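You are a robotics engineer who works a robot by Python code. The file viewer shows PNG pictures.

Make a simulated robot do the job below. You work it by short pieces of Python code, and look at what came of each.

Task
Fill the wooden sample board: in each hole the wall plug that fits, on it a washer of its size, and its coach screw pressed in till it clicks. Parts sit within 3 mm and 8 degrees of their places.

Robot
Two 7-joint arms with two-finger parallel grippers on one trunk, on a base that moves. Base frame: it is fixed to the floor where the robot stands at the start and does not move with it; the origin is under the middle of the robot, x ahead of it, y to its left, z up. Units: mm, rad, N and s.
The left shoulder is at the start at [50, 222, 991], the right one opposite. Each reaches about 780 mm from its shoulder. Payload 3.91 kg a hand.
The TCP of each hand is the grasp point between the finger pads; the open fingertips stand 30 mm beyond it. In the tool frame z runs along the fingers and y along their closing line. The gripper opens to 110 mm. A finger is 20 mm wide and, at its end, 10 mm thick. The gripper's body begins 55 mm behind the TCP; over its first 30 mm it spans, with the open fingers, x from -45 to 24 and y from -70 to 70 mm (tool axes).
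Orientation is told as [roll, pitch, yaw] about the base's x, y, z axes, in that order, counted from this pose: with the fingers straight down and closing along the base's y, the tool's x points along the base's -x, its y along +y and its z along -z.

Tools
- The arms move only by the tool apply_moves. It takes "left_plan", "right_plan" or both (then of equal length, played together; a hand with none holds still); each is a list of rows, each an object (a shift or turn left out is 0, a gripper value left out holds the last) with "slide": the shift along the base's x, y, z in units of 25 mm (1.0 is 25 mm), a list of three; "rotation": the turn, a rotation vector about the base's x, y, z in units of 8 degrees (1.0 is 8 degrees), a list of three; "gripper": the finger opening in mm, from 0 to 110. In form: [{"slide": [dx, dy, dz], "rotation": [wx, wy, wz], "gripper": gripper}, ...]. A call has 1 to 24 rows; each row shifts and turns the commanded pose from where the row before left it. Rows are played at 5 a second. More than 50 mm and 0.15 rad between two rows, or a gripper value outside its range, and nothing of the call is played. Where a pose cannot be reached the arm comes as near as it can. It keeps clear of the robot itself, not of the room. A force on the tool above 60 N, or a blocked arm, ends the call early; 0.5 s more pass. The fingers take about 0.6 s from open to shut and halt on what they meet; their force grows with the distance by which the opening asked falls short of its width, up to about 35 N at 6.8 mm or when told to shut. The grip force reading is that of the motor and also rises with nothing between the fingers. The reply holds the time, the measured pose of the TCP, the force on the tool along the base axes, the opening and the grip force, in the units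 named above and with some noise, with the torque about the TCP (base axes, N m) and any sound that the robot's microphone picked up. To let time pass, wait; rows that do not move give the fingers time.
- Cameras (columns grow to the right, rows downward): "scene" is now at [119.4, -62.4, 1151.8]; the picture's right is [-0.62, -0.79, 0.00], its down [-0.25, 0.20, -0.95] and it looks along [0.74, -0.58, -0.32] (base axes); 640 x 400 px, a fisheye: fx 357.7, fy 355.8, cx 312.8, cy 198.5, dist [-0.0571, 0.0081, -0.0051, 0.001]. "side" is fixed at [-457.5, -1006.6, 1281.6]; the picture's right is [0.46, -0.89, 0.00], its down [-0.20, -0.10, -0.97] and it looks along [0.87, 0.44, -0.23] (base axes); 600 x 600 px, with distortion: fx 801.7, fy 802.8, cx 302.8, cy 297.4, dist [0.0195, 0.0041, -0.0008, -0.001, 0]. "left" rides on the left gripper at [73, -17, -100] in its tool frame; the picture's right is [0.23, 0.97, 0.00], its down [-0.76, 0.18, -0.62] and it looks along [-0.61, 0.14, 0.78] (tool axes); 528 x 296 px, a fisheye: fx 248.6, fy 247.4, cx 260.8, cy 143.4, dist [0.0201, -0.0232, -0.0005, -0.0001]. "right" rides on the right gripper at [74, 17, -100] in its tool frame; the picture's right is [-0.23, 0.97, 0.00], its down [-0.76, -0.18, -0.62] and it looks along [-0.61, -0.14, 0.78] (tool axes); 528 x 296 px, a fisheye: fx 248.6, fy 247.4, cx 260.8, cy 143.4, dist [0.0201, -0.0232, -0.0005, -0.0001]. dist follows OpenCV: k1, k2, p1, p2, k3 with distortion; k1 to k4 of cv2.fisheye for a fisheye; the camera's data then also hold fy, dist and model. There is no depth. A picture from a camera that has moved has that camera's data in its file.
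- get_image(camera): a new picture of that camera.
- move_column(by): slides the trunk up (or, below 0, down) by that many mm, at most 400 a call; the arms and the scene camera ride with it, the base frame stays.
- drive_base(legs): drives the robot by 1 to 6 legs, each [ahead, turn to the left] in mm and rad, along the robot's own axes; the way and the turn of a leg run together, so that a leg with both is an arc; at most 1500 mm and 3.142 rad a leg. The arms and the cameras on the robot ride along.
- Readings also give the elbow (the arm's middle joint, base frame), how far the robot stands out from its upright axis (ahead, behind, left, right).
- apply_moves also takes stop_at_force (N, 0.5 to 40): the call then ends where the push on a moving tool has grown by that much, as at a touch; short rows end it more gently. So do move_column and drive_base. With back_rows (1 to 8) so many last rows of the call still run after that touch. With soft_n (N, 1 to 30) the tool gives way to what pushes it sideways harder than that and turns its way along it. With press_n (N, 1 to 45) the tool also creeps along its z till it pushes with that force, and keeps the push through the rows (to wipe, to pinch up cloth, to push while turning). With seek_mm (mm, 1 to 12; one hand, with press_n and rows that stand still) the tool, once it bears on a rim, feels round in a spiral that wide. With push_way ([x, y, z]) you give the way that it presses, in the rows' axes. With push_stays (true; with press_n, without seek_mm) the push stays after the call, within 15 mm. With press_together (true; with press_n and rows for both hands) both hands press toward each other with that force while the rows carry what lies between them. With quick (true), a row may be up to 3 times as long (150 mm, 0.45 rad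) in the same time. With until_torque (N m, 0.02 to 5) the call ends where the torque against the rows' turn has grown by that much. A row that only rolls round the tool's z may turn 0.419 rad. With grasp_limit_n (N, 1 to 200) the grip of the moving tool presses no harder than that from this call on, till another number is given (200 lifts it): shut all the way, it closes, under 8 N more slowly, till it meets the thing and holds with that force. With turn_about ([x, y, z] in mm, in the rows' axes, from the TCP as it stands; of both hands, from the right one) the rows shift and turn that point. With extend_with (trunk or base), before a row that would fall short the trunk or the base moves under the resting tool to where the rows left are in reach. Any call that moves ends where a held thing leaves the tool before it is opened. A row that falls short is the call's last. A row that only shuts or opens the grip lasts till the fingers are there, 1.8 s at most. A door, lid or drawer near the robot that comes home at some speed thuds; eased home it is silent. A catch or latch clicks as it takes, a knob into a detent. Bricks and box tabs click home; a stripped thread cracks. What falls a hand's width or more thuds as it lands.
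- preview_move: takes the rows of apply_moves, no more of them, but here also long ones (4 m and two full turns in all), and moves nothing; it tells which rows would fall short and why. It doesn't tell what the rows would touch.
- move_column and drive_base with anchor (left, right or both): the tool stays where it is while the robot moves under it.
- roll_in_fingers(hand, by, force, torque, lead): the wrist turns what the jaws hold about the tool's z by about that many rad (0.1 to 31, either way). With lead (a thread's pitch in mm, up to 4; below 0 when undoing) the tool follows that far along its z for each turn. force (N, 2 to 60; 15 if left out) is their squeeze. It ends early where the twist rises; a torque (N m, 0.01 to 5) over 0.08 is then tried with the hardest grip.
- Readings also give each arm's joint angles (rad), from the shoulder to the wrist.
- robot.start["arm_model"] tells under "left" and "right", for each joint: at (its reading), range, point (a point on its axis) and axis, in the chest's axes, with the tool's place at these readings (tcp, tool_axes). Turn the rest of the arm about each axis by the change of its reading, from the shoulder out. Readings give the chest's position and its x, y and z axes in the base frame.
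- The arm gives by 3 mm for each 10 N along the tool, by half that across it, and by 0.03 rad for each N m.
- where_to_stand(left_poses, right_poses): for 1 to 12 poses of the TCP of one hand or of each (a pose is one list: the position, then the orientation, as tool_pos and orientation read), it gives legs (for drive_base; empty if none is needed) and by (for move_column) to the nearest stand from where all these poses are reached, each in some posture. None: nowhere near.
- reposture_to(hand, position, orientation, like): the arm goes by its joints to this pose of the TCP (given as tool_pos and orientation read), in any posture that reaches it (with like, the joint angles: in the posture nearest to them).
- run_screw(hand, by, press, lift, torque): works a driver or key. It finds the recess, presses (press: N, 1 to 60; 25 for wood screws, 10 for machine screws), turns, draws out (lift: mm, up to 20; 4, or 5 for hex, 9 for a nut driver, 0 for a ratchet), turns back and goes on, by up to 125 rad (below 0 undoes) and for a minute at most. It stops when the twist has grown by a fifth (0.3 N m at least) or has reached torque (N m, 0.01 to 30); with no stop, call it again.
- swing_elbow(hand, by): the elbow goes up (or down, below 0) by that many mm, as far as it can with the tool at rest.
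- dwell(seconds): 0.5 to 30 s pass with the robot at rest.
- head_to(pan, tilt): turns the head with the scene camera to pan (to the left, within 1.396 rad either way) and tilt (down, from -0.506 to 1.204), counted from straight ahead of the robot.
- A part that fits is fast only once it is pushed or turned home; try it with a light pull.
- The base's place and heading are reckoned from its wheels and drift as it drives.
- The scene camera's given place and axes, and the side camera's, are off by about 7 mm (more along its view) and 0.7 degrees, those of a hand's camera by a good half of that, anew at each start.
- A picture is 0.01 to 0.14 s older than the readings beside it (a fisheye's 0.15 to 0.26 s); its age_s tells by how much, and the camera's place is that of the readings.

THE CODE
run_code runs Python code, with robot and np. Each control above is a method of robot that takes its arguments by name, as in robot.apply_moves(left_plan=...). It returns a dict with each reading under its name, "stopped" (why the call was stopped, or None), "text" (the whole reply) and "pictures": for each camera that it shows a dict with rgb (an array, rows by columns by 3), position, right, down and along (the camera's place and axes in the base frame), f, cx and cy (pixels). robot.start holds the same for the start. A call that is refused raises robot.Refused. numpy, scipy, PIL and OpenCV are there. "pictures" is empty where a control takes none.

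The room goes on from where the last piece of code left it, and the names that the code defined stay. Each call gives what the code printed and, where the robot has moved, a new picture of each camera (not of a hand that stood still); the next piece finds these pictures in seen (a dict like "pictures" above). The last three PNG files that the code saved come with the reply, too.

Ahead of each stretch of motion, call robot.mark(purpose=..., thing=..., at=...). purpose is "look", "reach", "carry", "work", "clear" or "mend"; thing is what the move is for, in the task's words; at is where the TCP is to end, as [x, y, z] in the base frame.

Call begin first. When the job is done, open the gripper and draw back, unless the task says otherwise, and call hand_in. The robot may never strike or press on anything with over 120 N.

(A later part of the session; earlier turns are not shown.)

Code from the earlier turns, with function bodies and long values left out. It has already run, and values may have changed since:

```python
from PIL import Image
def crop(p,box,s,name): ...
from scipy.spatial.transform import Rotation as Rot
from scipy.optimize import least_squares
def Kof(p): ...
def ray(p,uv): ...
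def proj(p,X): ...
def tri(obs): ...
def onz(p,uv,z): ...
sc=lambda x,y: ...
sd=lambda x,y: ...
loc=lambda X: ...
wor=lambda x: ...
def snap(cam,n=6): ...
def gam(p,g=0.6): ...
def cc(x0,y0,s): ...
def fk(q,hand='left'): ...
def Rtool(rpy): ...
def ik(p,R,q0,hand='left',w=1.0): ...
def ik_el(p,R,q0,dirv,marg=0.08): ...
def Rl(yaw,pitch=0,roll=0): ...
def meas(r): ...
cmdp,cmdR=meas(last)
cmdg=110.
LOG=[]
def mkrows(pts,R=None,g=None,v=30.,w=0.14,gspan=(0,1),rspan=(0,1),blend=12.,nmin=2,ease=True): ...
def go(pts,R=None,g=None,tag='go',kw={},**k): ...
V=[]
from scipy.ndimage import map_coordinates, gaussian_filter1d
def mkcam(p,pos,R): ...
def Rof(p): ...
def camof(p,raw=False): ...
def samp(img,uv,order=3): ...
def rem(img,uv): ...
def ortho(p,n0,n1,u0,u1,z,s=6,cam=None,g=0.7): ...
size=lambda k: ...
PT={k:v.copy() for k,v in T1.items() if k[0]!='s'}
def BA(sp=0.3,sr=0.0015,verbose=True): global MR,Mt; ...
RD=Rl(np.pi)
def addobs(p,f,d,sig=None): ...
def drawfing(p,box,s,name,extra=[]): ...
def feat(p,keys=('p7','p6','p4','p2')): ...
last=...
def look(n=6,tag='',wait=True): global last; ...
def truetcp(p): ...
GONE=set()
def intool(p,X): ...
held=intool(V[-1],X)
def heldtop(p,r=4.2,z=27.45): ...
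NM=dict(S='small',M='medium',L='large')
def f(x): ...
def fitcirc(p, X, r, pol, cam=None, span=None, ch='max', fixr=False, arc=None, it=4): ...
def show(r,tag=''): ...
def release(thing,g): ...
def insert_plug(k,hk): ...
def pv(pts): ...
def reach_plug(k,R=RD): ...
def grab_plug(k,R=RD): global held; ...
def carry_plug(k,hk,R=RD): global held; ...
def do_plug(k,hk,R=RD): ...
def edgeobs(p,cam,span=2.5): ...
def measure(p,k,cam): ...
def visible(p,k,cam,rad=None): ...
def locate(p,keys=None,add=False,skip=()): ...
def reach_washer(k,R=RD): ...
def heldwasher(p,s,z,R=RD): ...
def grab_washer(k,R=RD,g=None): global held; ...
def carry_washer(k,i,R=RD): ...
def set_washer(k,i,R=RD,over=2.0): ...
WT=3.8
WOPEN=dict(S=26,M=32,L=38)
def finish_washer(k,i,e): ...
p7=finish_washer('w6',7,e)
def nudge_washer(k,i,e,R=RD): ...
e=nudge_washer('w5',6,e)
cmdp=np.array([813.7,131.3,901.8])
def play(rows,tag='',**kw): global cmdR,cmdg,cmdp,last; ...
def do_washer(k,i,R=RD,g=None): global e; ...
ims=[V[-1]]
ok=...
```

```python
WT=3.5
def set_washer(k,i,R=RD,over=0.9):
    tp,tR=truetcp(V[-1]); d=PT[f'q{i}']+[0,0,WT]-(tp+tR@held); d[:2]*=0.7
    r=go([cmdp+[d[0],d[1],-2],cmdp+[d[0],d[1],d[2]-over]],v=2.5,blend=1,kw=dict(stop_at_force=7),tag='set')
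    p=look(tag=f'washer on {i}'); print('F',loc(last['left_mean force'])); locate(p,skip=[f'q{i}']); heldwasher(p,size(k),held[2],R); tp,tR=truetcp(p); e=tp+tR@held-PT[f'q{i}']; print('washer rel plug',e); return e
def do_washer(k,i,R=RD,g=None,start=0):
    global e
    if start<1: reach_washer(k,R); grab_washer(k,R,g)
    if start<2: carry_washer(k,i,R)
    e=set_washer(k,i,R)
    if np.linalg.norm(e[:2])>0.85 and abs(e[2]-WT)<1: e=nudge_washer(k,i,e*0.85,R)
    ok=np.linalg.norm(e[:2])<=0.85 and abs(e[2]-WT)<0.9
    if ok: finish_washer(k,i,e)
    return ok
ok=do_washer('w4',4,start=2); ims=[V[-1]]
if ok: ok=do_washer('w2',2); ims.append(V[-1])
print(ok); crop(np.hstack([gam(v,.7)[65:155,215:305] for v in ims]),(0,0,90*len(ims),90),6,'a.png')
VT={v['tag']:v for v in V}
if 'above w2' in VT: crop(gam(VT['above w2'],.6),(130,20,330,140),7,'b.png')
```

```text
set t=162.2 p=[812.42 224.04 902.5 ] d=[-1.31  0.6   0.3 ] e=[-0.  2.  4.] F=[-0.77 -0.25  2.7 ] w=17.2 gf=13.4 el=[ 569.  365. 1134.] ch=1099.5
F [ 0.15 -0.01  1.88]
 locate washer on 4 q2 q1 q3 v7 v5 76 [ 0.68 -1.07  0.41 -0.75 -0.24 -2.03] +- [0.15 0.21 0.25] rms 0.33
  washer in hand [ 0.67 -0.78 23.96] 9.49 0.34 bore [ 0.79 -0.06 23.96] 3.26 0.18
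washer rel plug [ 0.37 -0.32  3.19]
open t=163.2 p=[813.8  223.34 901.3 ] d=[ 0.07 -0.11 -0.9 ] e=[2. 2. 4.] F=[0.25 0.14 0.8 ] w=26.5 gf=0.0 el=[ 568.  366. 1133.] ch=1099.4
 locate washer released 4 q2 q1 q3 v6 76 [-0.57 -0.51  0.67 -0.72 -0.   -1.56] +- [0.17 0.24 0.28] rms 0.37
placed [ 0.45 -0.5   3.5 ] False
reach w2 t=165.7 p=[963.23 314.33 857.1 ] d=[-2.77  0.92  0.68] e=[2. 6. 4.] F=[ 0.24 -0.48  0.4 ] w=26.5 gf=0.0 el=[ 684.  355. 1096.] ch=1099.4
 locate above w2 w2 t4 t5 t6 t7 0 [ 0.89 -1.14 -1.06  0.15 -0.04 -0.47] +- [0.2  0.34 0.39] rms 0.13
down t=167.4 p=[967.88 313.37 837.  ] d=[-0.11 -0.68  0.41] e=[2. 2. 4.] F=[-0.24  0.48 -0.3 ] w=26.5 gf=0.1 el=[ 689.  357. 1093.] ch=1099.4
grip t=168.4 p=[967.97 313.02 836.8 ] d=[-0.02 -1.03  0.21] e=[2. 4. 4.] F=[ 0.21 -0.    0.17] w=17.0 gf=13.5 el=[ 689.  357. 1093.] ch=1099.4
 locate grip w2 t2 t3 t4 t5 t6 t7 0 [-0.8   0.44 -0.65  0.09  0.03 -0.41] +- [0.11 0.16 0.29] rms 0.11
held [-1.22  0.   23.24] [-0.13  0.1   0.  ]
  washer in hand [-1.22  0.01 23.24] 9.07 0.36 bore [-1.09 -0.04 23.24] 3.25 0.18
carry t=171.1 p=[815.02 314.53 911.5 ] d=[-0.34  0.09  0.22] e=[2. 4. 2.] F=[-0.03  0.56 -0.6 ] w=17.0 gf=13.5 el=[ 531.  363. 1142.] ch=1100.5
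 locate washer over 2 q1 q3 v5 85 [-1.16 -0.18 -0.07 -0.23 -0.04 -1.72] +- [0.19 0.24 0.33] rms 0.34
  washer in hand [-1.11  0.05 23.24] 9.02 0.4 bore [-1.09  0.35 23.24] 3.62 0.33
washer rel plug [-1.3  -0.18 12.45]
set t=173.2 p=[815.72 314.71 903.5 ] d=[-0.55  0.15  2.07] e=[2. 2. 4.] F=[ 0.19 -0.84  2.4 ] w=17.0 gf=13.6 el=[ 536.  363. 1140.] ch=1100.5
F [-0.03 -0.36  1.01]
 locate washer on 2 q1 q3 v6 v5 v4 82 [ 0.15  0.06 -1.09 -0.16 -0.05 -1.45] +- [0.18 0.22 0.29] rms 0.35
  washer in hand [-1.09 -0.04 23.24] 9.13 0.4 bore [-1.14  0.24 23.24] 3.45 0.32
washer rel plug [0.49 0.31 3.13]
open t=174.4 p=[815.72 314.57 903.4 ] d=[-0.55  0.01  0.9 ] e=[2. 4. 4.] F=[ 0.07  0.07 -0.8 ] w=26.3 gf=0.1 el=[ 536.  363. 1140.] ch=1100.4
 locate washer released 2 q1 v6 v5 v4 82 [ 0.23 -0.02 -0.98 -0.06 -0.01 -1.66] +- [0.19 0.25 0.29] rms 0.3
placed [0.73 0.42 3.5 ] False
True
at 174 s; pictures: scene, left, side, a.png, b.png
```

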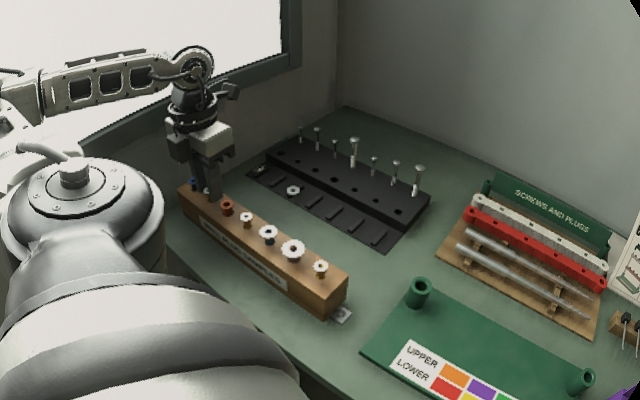

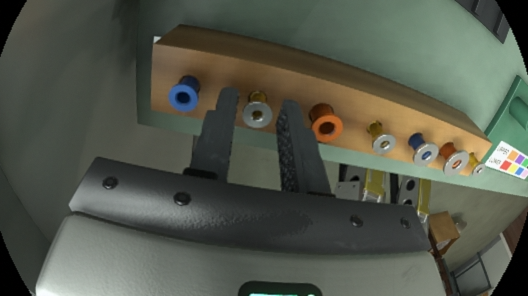

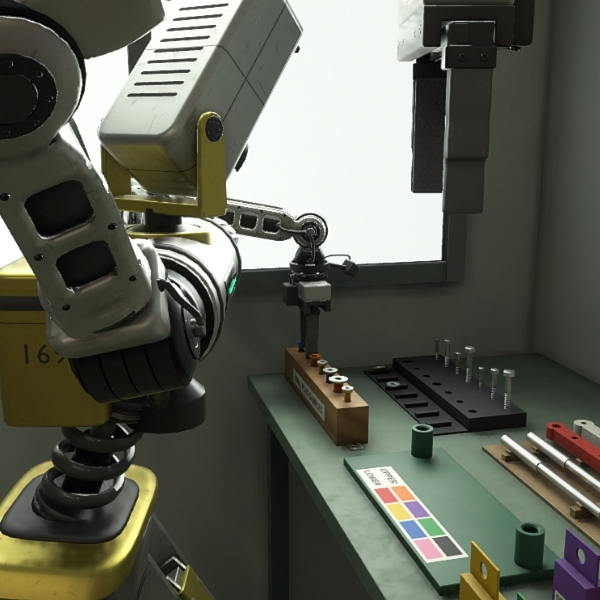

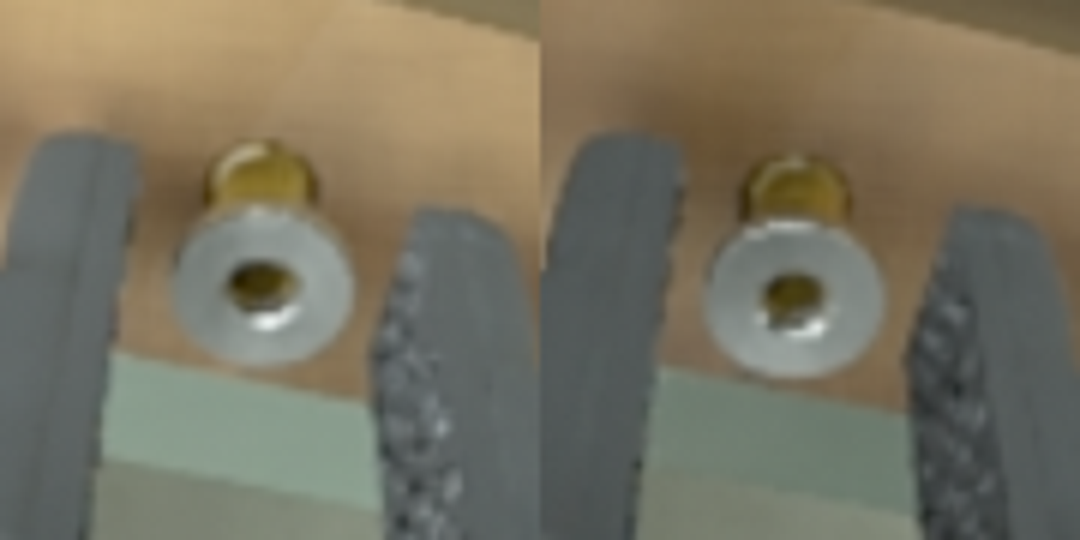

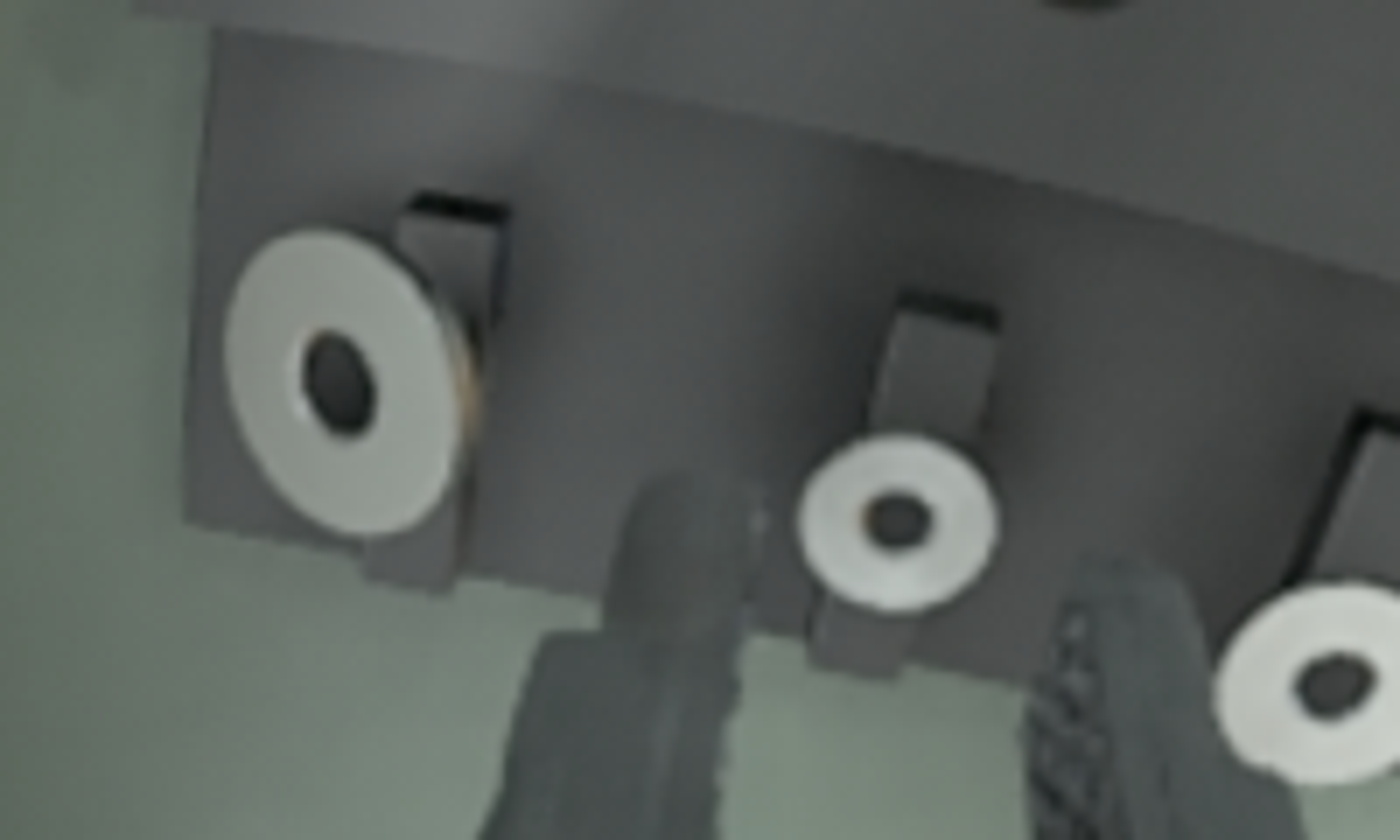

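```python
ok=do_washer('w3',1); print(ok); crop(gam(V[-1],.7),(205,55,315,145),5,'a.png')
VT={v['tag']:v for v in V}
def fitdisc(views,x0,r=15.):
    x=np.array(x0,float); th=np.linspace(0,2*np.pi,60,endpoint=False); e0=np.c_[np.cos(th),np.sin(th),0*th]
    for it in range(6):
        R=Rot.from_euler('xy',x[3:5]).as_matrix(); e=e0@R.T; ob=[]
        for v in views:
            sp=3 if it<2 else 1.2; rr=np.linspace(r-sp,r+sp,41); cam=camof(v)
            d=-gaussian_filter1d(rem(v['img'].max(2),proj(cam,x[:3]+e[:,None]*rr[None,:,None])),2.5,axis=1,order=1,mode='nearest')
            w=np.clip(d-.6*d.max(1)[:,None],0,None)+1e-9; re=(w*rr).sum(1)/w.sum(1); ob.append((cam['position'],ray(cam,proj(cam,x[:3]+e*re[:,None]))))
        def f(x):
            nr=Rot.from_euler('xy',x[3:5]).as_matrix()[:,2]
            return np.concatenate([np.linalg.norm(c0+d*(((x[:3]-c0)@nr)/(d@nr))[:,None]-x[:3],axis=1)-r for c0,d in ob]+[[(x[2]-x0[2])*0.05]])
        s=least_squares(f,x,loss='cauchy',f_scale=.25); x=s.x
    return x,np.sqrt(np.mean(s.fun**2))
x1,rms=fitdisc([VT[t] for t in ('above w2','grip w2','above w3','above p3')],[966,368,810,-0.42,0]); print(x1,np.degrees(x1[3:]),rms)
v=VT['above w2'];f=cc(130,20,7)
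for uv in [(410,212),(503,226),(365,578),(452,594)]: print('rib',onz(camof(v),f(*uv),809.0))
for uv in [(418,194),(510,208),(185,522),(213,30)]: print('mat',onz(camof(v),f(*uv),801.5))
```

```text
reach w3 t=176.8 p=[958.73 266.72 856.2 ] d=[-0.16  0.38 -0.15] e=[2. 4. 4.] F=[0.18 0.65 0.4 ] w=32.0 gf=0.1 el=[ 688.  357. 1097.] ch=1100.5
 locate above w3 w3 t4 t5 t6 t7 0 [-0.28 -0.58 -0.28  0.05 -0.01 -0.49] +- [0.15 0.25 0.38] rms 0.09
down t=178.4 p=[958.76 266.02 836.9 ] d=[-0.69 -0.53  0.43] e=[2. 2. 4.] F=[ 0.29 -0.13  0.7 ] w=32.0 gf=0.0 el=[ 694.  356. 1094.] ch=1100.5
grip t=179.3 p=[958.61 266.15 836.7 ] d=[-0.84 -0.39  0.23] e=[2. 2. 4.] F=[ 0.1  -0.02 -0.06] w=23.2 gf=13.3 el=[ 694.  356. 1094.] ch=1100.5
 locate grip w3 t4 t5 t6 t7 0 [ 0.04 -0.43 -0.61  0.08  0.02 -0.36] +- [0.15 0.32 0.43] rms 0.08
held [ 0.1  -0.14 23.24] [-0.17 -0.43  0.  ]
  washer in hand [ 0.1  -0.13 23.24] 12.07 0.19 bore [ 0.35 -0.25 23.24] 4.31 0.22
carry t=182.1 p=[813.29 359.4  911.6 ] d=[-1.14 -0.9   0.4 ] e=[2. 4. 4.] F=[-0.27 -0.3  -0.8 ] w=23.1 gf=12.8 el=[ 525.  361. 1142.] ch=1100.0
 locate washer over 1 q3 v6 v5 78 [-0.02  0.48 -0.14  0.19  0.1  -1.27] +- [0.24 0.49 0.43] rms 0.41
  washer in hand [ 0.13  0.   23.24] 12.0 0.32 bore [ 0.29 -0.1  23.24] 4.43 0.34
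washer rel plug [-1.07 -0.36 12.56]
set t=184.2 p=[815.73 360.17 901.6 ] d=[ 0.55 -0.38  0.35] e=[2. 2. 4.] F=[-0.16  0.28  1.2 ] w=23.1 gf=13.3 el=[ 533.  364. 1142.] ch=1100.0
F [ 0.05 -0.14  1.4 ]
 locate washer on 1 q3 v6 70 [-0.81  0.23  0.86  0.09  0.13 -1.47] +- [0.26 0.51 0.44] rms 0.31
  washer in hand [ 0.22 -0.01 23.24] 12.08 0.29 bore [ 0.26 -0.14 23.24] 4.39 0.24
washer rel plug [0.37 0.07 3.15]
open t=185.3 p=[813.82 361.48 901.5 ] d=[-1.36  0.93  0.25] e=[-0.  2.  4.] F=[ 0.16 -0.3   0.12] w=32.5 gf=0.0 el=[ 533.  364. 1142.] ch=1100.0
 locate washer released 1 q3 v6 v5 v4 73 [ 0.83 -1.2  -0.16  0.7   0.11 -1.03] +- [0.25 0.5  0.41] rms 0.36
placed [ 0.56 -0.09  3.5 ] False
True
[968.14 367.78 811.05  -0.46   0.01] [-26.13   0.39] 0.1994657303643466
rib [985.75 362.86 809.  ]
rib [985.91 354.22 809.  ]
rib [946.45 363.76 809.  ]
rib [946.45 354.64 809.  ]
mat [984.95 363.98 801.5 ]
mat [985.09 355.04 801.5 ]
mat [944.72 385.94 801.5 ]
mat [998.23 385.78 801.5 ]
at 185 s; pictures: scene, left, side, a.png
```

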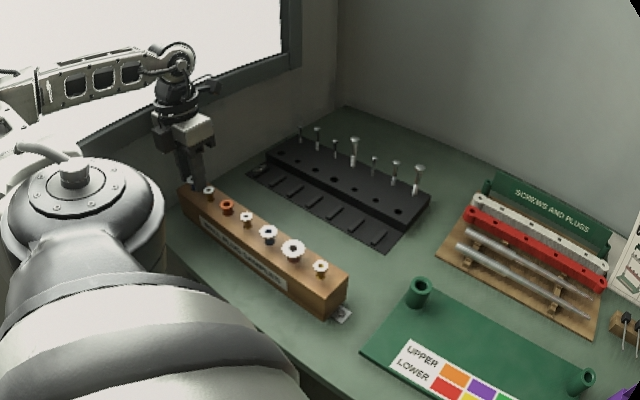

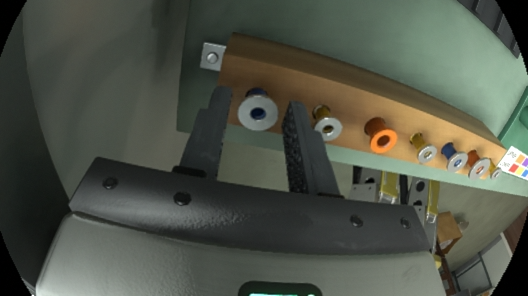

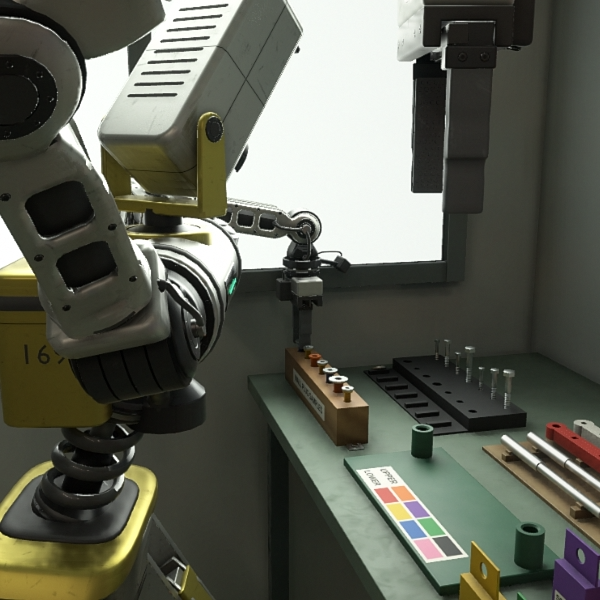

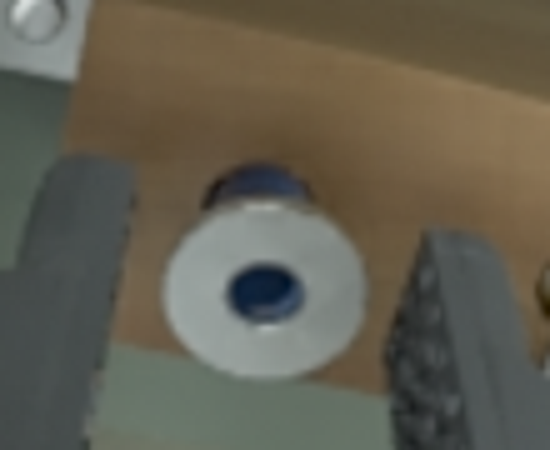

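```python
RG=Rl(np.pi/2); W1=x1[:3].copy(); G1=np.array([W1[0],374.2,835.5])
robot.mark(purpose='reach',thing='large washer',at=list(wor(G1)))
rows=mkrows([cmdp+[0,0,26],[870,348,925],[950,358,885],G1+[0,0,40],G1+[0,0,22]],RG,g=38,gspan=(0.3,1),rspan=(0.16,0.8),v=24,blend=18,w=0.145)
print(len(rows),robot.preview_move(left_plan=rows)['text'])
r=play(rows,'reach w1'); print(r['left_joint angles'])
p=look(tag='above w1'); crop(gam(p,.6),(0,0,528,296),3,'a.png')
x2,rms=fitdisc([p],x1); print(x2,np.degrees(x2[3:]),rms)
Image.fromarray(ortho(p,930,1010,300,400,809.6,s=10,g=.55)).save('b.png')
```

```text
19 every row is in reach
reach w1 t=189.6 p=[967.92 373.21 858.4 ] d=[-0.22 -0.99  0.9 ] e=[ 5. -2.  7.] F=[-0.59  0.39 -0.1 ] w=38.1 gf=0.0 el=[ 685.  355. 1095.] ch=1100.2
[1.166, 1.585, -1.346, 1.347, -1.531, 1.396, -1.546]
[968.99 367.42 811.84  -0.37   0.  ] [-21.3    0.15] 0.40409860763671324
at 190 s; pictures: scene, left, side, a.png, b.png
```

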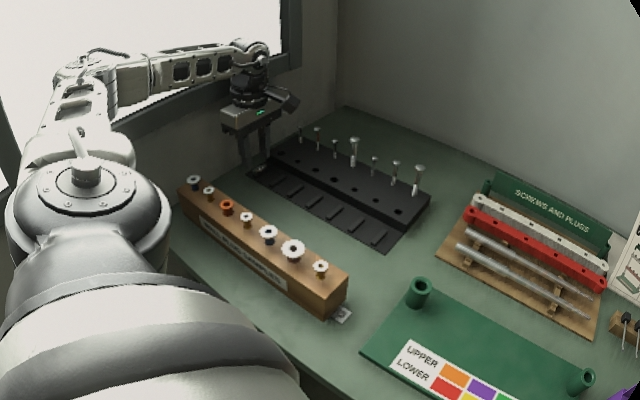

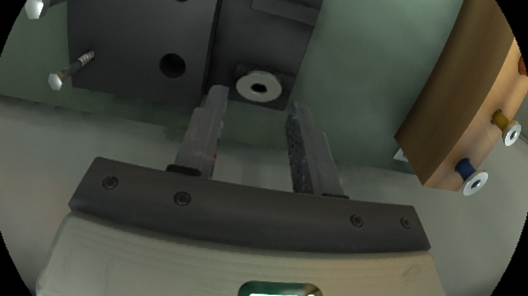

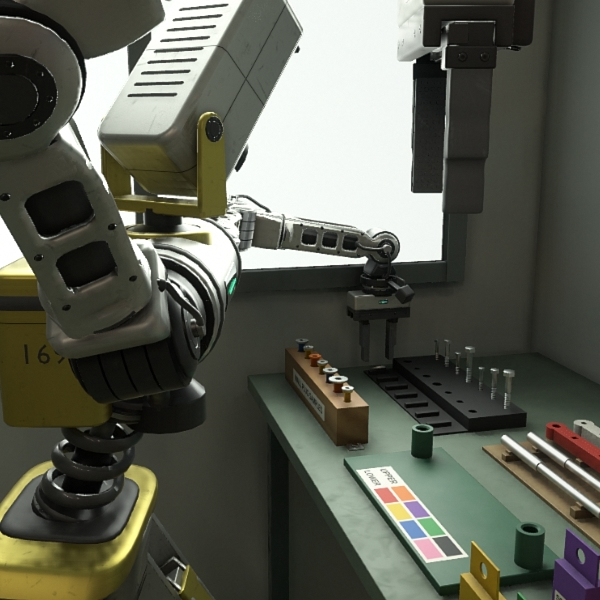

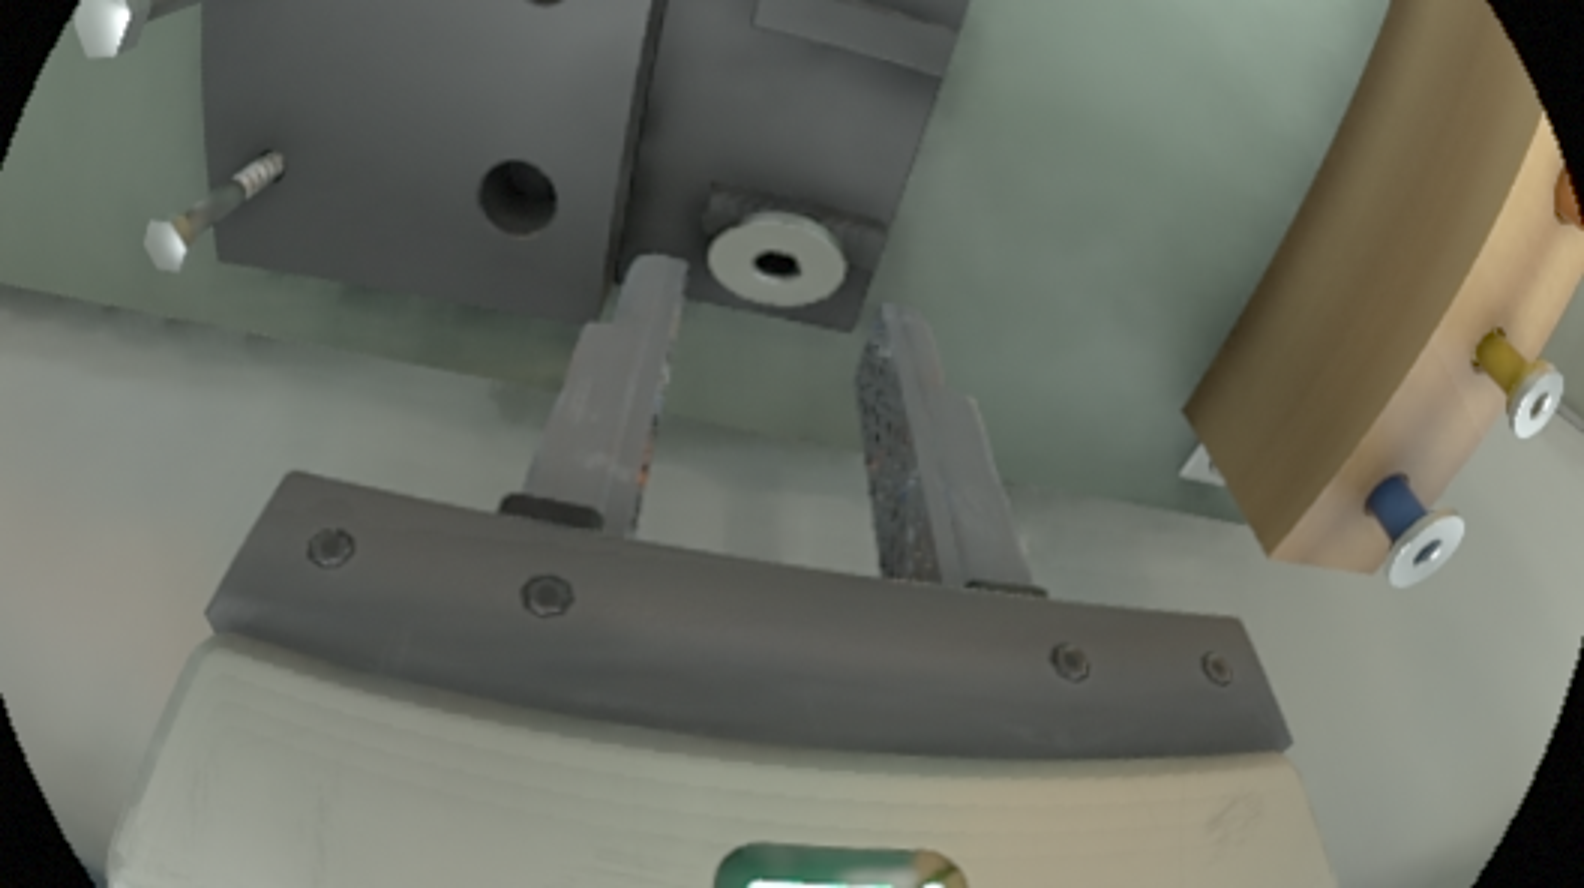

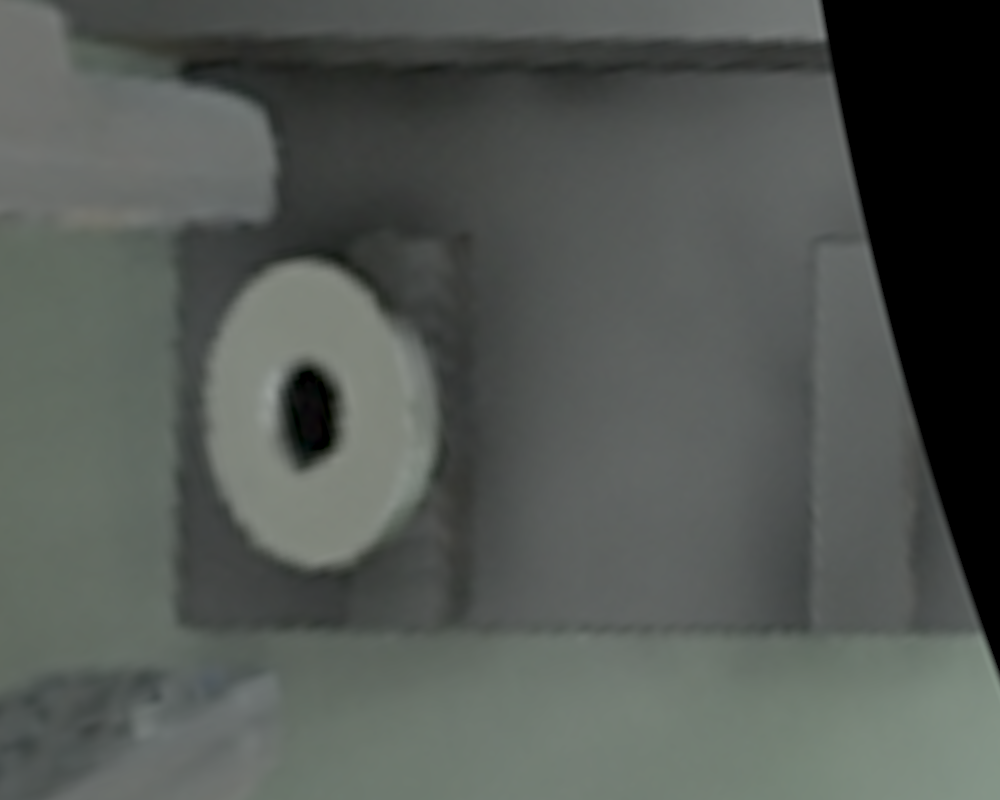

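```python
p=V[-1]; locate(p,keys=['t1','v1','v2']); tp,tR=truetcp(p); print(tp,tp+tR@[10,0,30])
tip=tp+tR@[10,0,30]; d=np.array([W1[0]+0.2,365.0,805.5])-tip; print(d)
r=go([cmdp+[d[0],d[1]+0.5,d[2]*0.4],cmdp+[d[0],d[1]+0.5,d[2]+2],cmdp+d],v=4,blend=2,kw=dict(stop_at_force=6),tag='down')
p=look(tag='at w1'); show(last); locate(p,keys=['t1','v1','v2']); tp,tR=truetcp(p); print(tp,tp+tR@[10,0,30])
drawfing(p,(190,55,330,155),9,'a.png',extra=[np.linspace([946.4,u,809.6],[985.8,u-0.3,809.6],10) for u in (354.4,364.4)]);
```

```text
locate above w1 t1 0 [-0.42 -0.75 -0.45 -0.01  0.03 -0.03] +- [0.43 0.64 1.35] rms 0.02
[967.5  372.46 857.75] [967.63 362.61 827.7 ]
[  0.71   2.39 -22.2 ]
down t=192.1 p=[968.78 377.01 834.6 ] d=[-0.07  0.42 -0.7 ] e=[ 5. -2.  7.] F=[ 0.24 -0.48 -0.3 ] w=38.1 gf=0.0 el=[ 688.  356. 1094.] ch=1100.2
 t=192.6 p=[968.56 377.21 834.8 ] d=[-0.29  0.62 -0.5 ] e=[ 5. -2.  7.] F=[-0.38  0.28 -0.27] w=38.1 gf=0.1 el=[ 688.  356. 1094.] ch=1100.2
no features ['t1', 'v1', 'v2']
[968.56 377.21 834.8 ] [968.69 367.36 804.75]
at 193 s; pictures: scene, left, side, a.png
```

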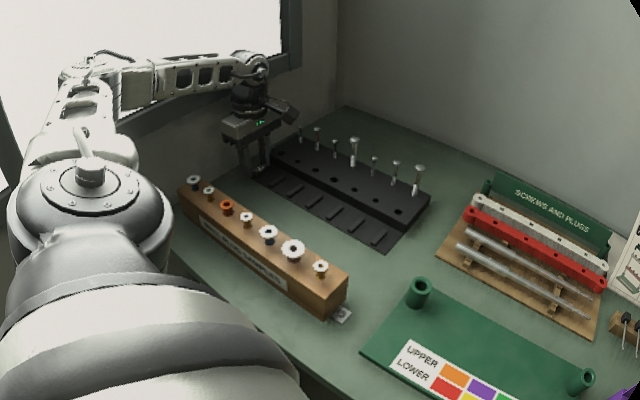

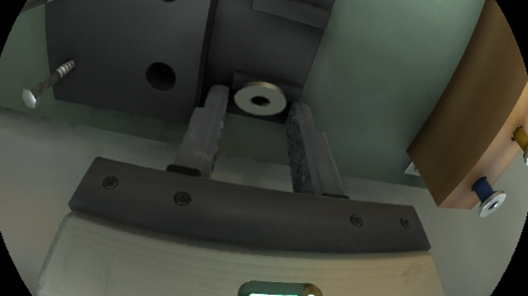

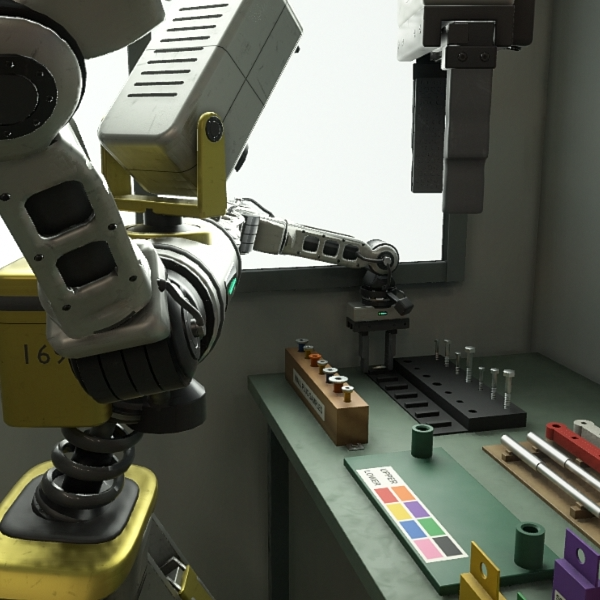

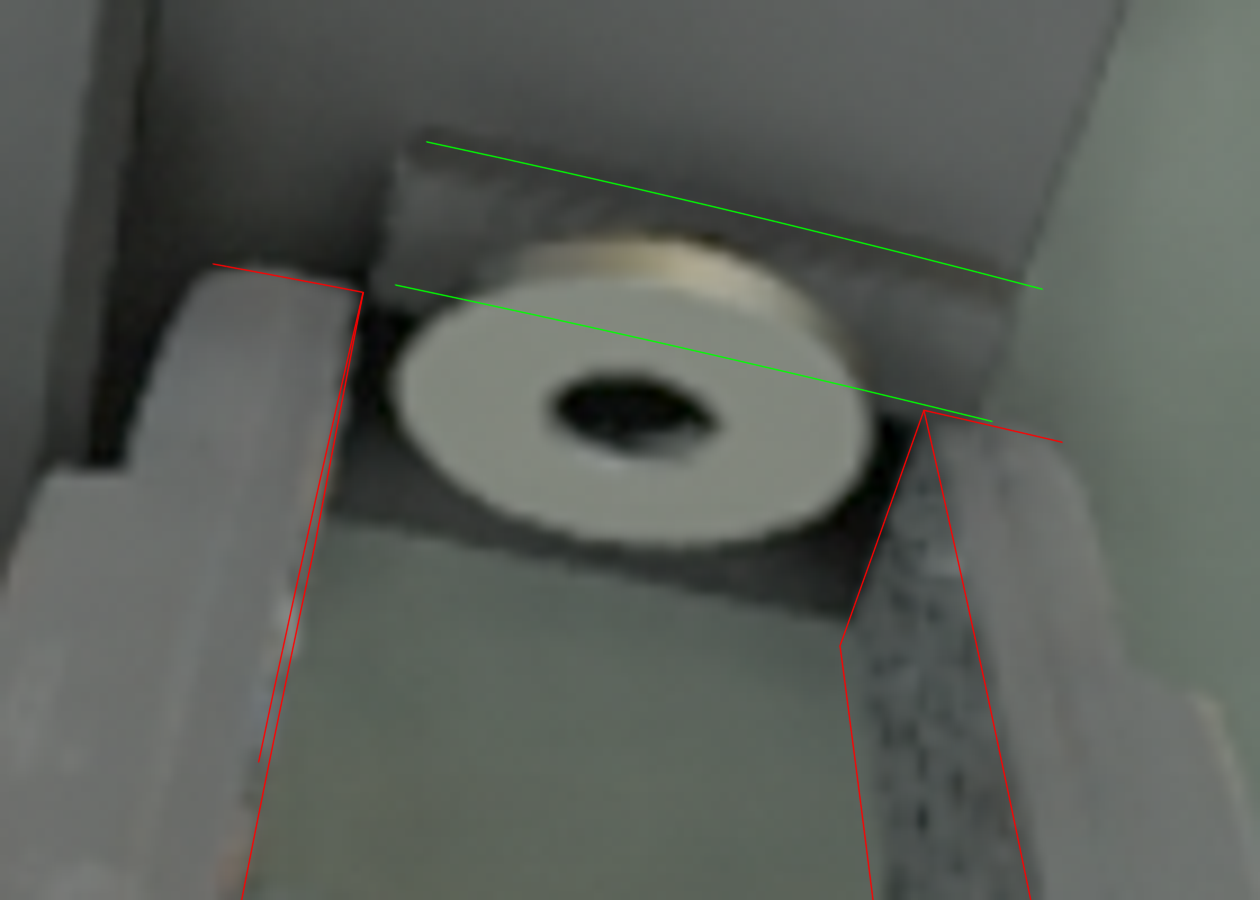

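```python
r=go([cmdp+[0.5,-1.3,0.3]],g=34,v=2,tag='edge')
p=look(tag='at w1'); show(last)
X,rr,e_,m=fitcirc(p,PT['t1'],8.4,1,span=3.2); print(X-PT['t1'],rr,e_,m)
drawfing(p,(190,55,330,155),9,'a.png',extra=[np.linspace([946.4,u,809.6],[985.8,u-0.3,809.6],10)+X-PT['t1'] for u in (354.4,364.4)]);
print(p['tp']+p['tR']@[10,0,30]-(X-PT['t1']))
```

```text
edge t=193.4 p=[969.23 376.46 836.3 ] d=[-0.12  1.18  0.7 ] e=[ 5. -2.  7.] F=[-0.79  0.17  0.1 ] w=34.1 gf=0.1 el=[ 690.  355. 1094.] ch=1100.2
 t=193.9 p=[969.38 376.33 836.3 ] d=[0.03 1.04 0.7 ] e=[ 5. -2.  7.] F=[-0.31  0.04 -0.02] w=34.1 gf=0.0 el=[ 690.  355. 1094.] ch=1100.2
[1.24 2.07 0.  ] 8.280659478528976 0.1805051738303541 13.587843773079268
[968.28 364.41 806.25]
at 194 s; pictures: scene, left, side, a.png
```

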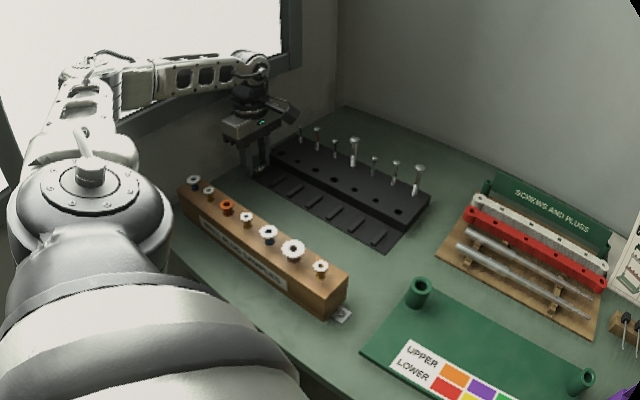

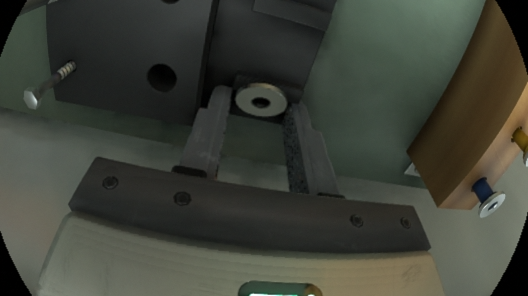

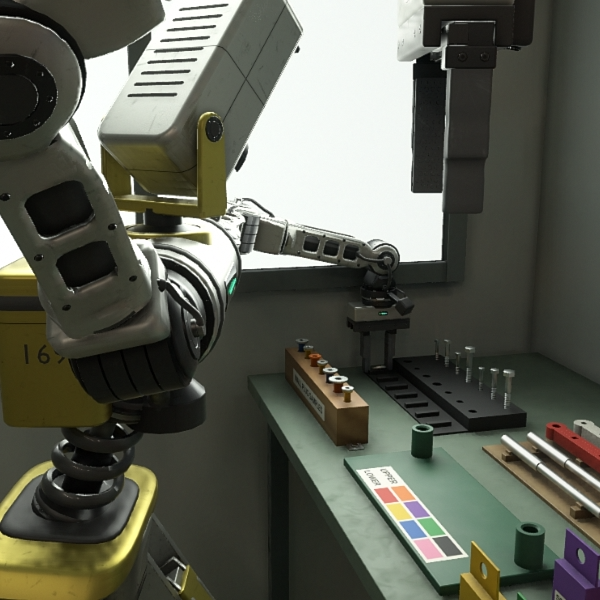

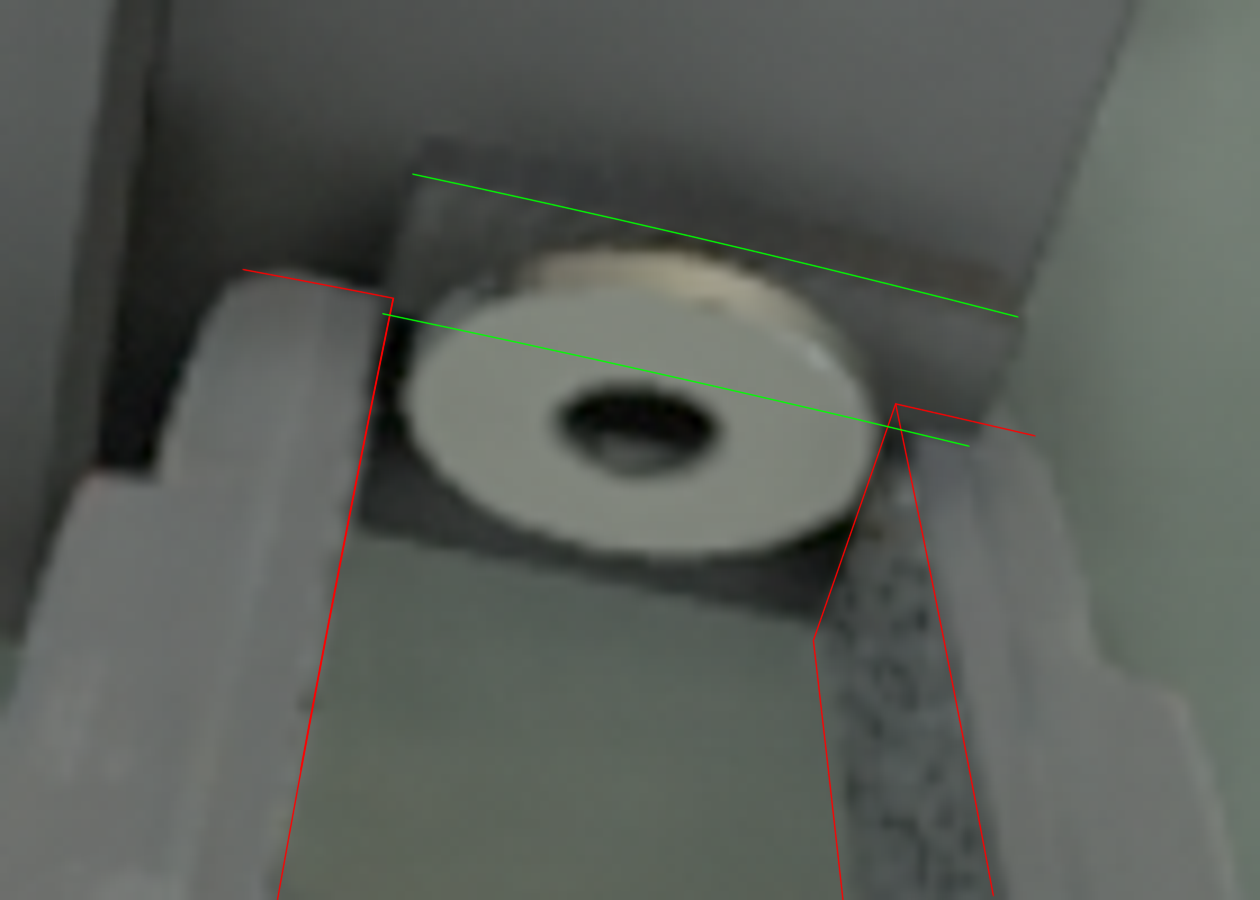

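```python
pb=V[-1]; off=X-PT['t1']
r=play([{'gripper':0}],'grip',grasp_limit_n=15); GONE.add('w1')
p=look(tag='grip w1'); show(last)
tp=p['tp']-off+[0,0.25,-0.5]; held=(W1-tp)@p['tR']; held[1]=0; nw=Rot.from_euler('xy',x1[3:5]).as_matrix()[:,2]@p['tR']; print(held,nw)
crop(np.hstack([gam(v,.55)[65:145,210:310] for v in (pb,p)]),(0,0,200,80),7,'a.png')
```

```text
grip t=194.7 p=[969.38 376.33 836.2 ] d=[0.03 1.04 0.6 ] e=[ 5. -2.  7.] F=[-0.35  0.02  0.13] w=29.2 gf=13.5 el=[ 690.  355. 1094.] ch=1100.2
 t=195.2 p=[969.38 376.33 836.2 ] d=[0.03 1.04 0.6 ] e=[ 5. -2.  7.] F=[-0.02 -0.23  0.29] w=29.2 gf=14.1 el=[ 690.  355. 1094.] ch=1100.2
[ 6.85  0.   24.62] [-0.44 -0.01 -0.9 ]
at 195 s; pictures: scene, left, side, a.png
```

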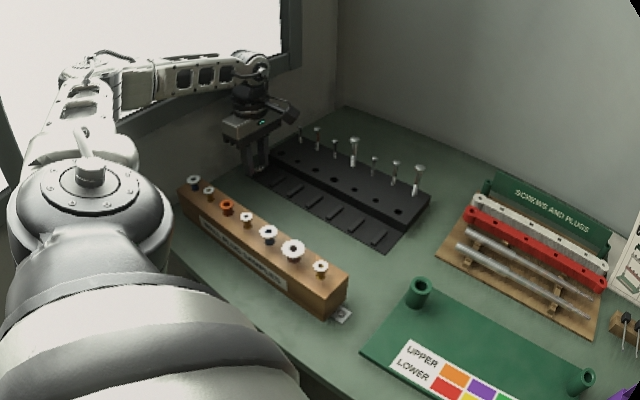

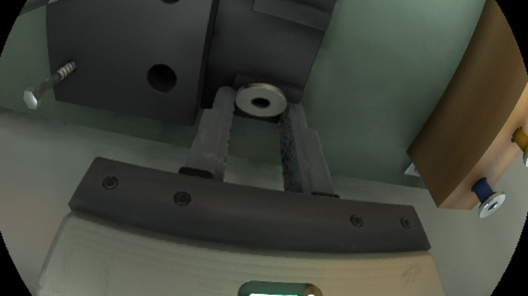

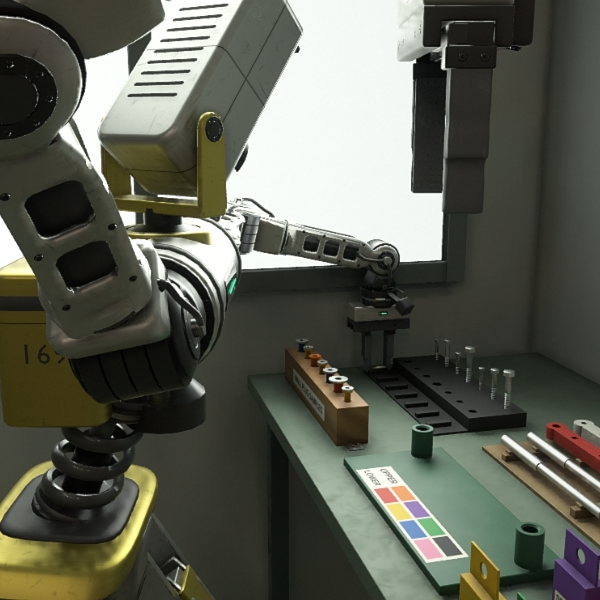

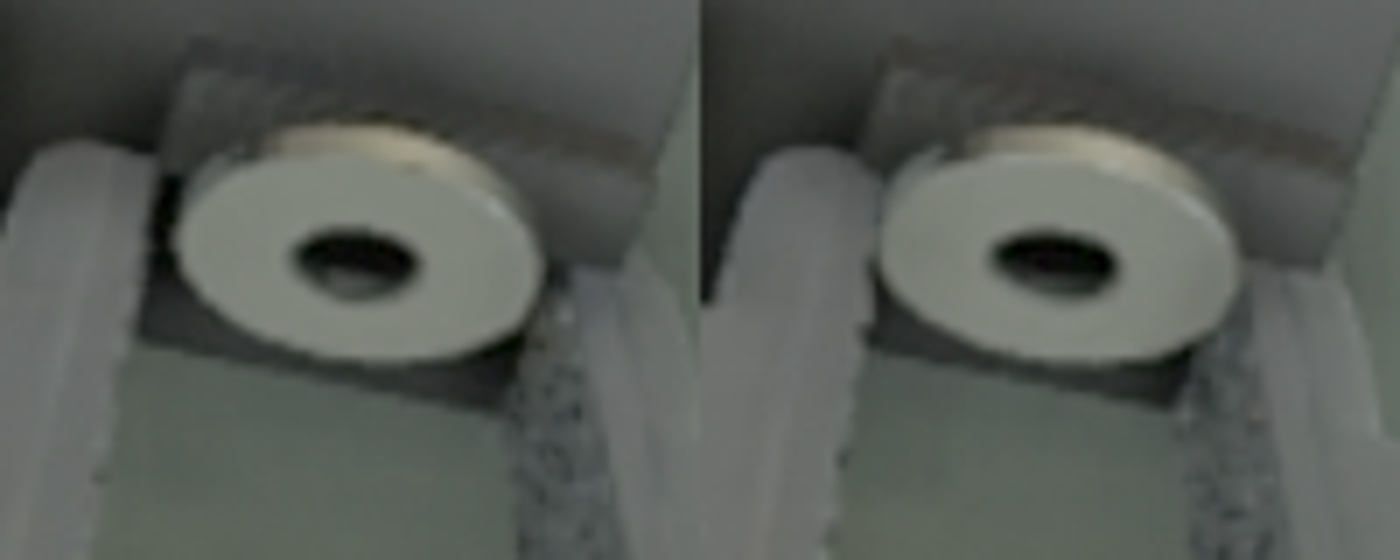

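```python
RW=Rl(np.pi,0.456); pgw=V[-1]
h=PT['q3']+[0.6,0,3.2]-RW@held; robot.mark(purpose='carry',thing='large washer',at=list(wor(h)))
rows=mkrows([cmdp+[0,0.8,32],[925,320,h[2]+14],[h[0]+25,h[1]+5,h[2]+26],h+[0,0,20],h+[0,0,9]],RW,v=20,blend=20,rspan=(0.2,0.88),w=0.14)
t=robot.preview_move(left_plan=rows)['text']; print(len(rows),t); assert t.startswith('every')
r=play(rows,'carry'); print(r['left_joint angles'])
p=look(tag='washer over 3'); locate(p,skip=['q3']); heldwasher(p,'L',held[2],RW); tp,tR=truetcp(p); print('washer rel plug',tp+tR@held-PT['q3'])
crop(gam(p,.8),(0,0,528,296),3,'a.png')
Sa=snap('side',6);Sb=snap('scene',6);crop(np.hstack([gam(Sa)[320:390,285:365],gam(Sb)[170:240,190:270]]),(0,0,160,70),9,'b.png')
```

```text
20 every row is in reach
carry t=199.5 p=[818.65 268.34 911.3 ] d=[-0.08 -0.16 -1.63] e=[1. 6. 3.] F=[-0.35 -0.09 -0.6 ] w=29.2 gf=13.7 el=[ 633.  370. 1114.] ch=1098.8
[1.232, 1.768, -1.34, 1.929, -1.353, 1.873, 0.447]
 locate washer over 3 v5 77 [ 0.52  0.56  0.62 -0.37 -0.22 -1.07] +- [0.29 0.44 0.27] rms 0.89
  washer in hand [-1.17 -0.22 25.2 ] 14.53 0.55 bore [ 0.62 -0.95 24.31] 5.12 0.48
washer rel plug [ 1.17  0.34 11.41]
at 200 s; pictures: scene, left, side, a.png, b.png
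```

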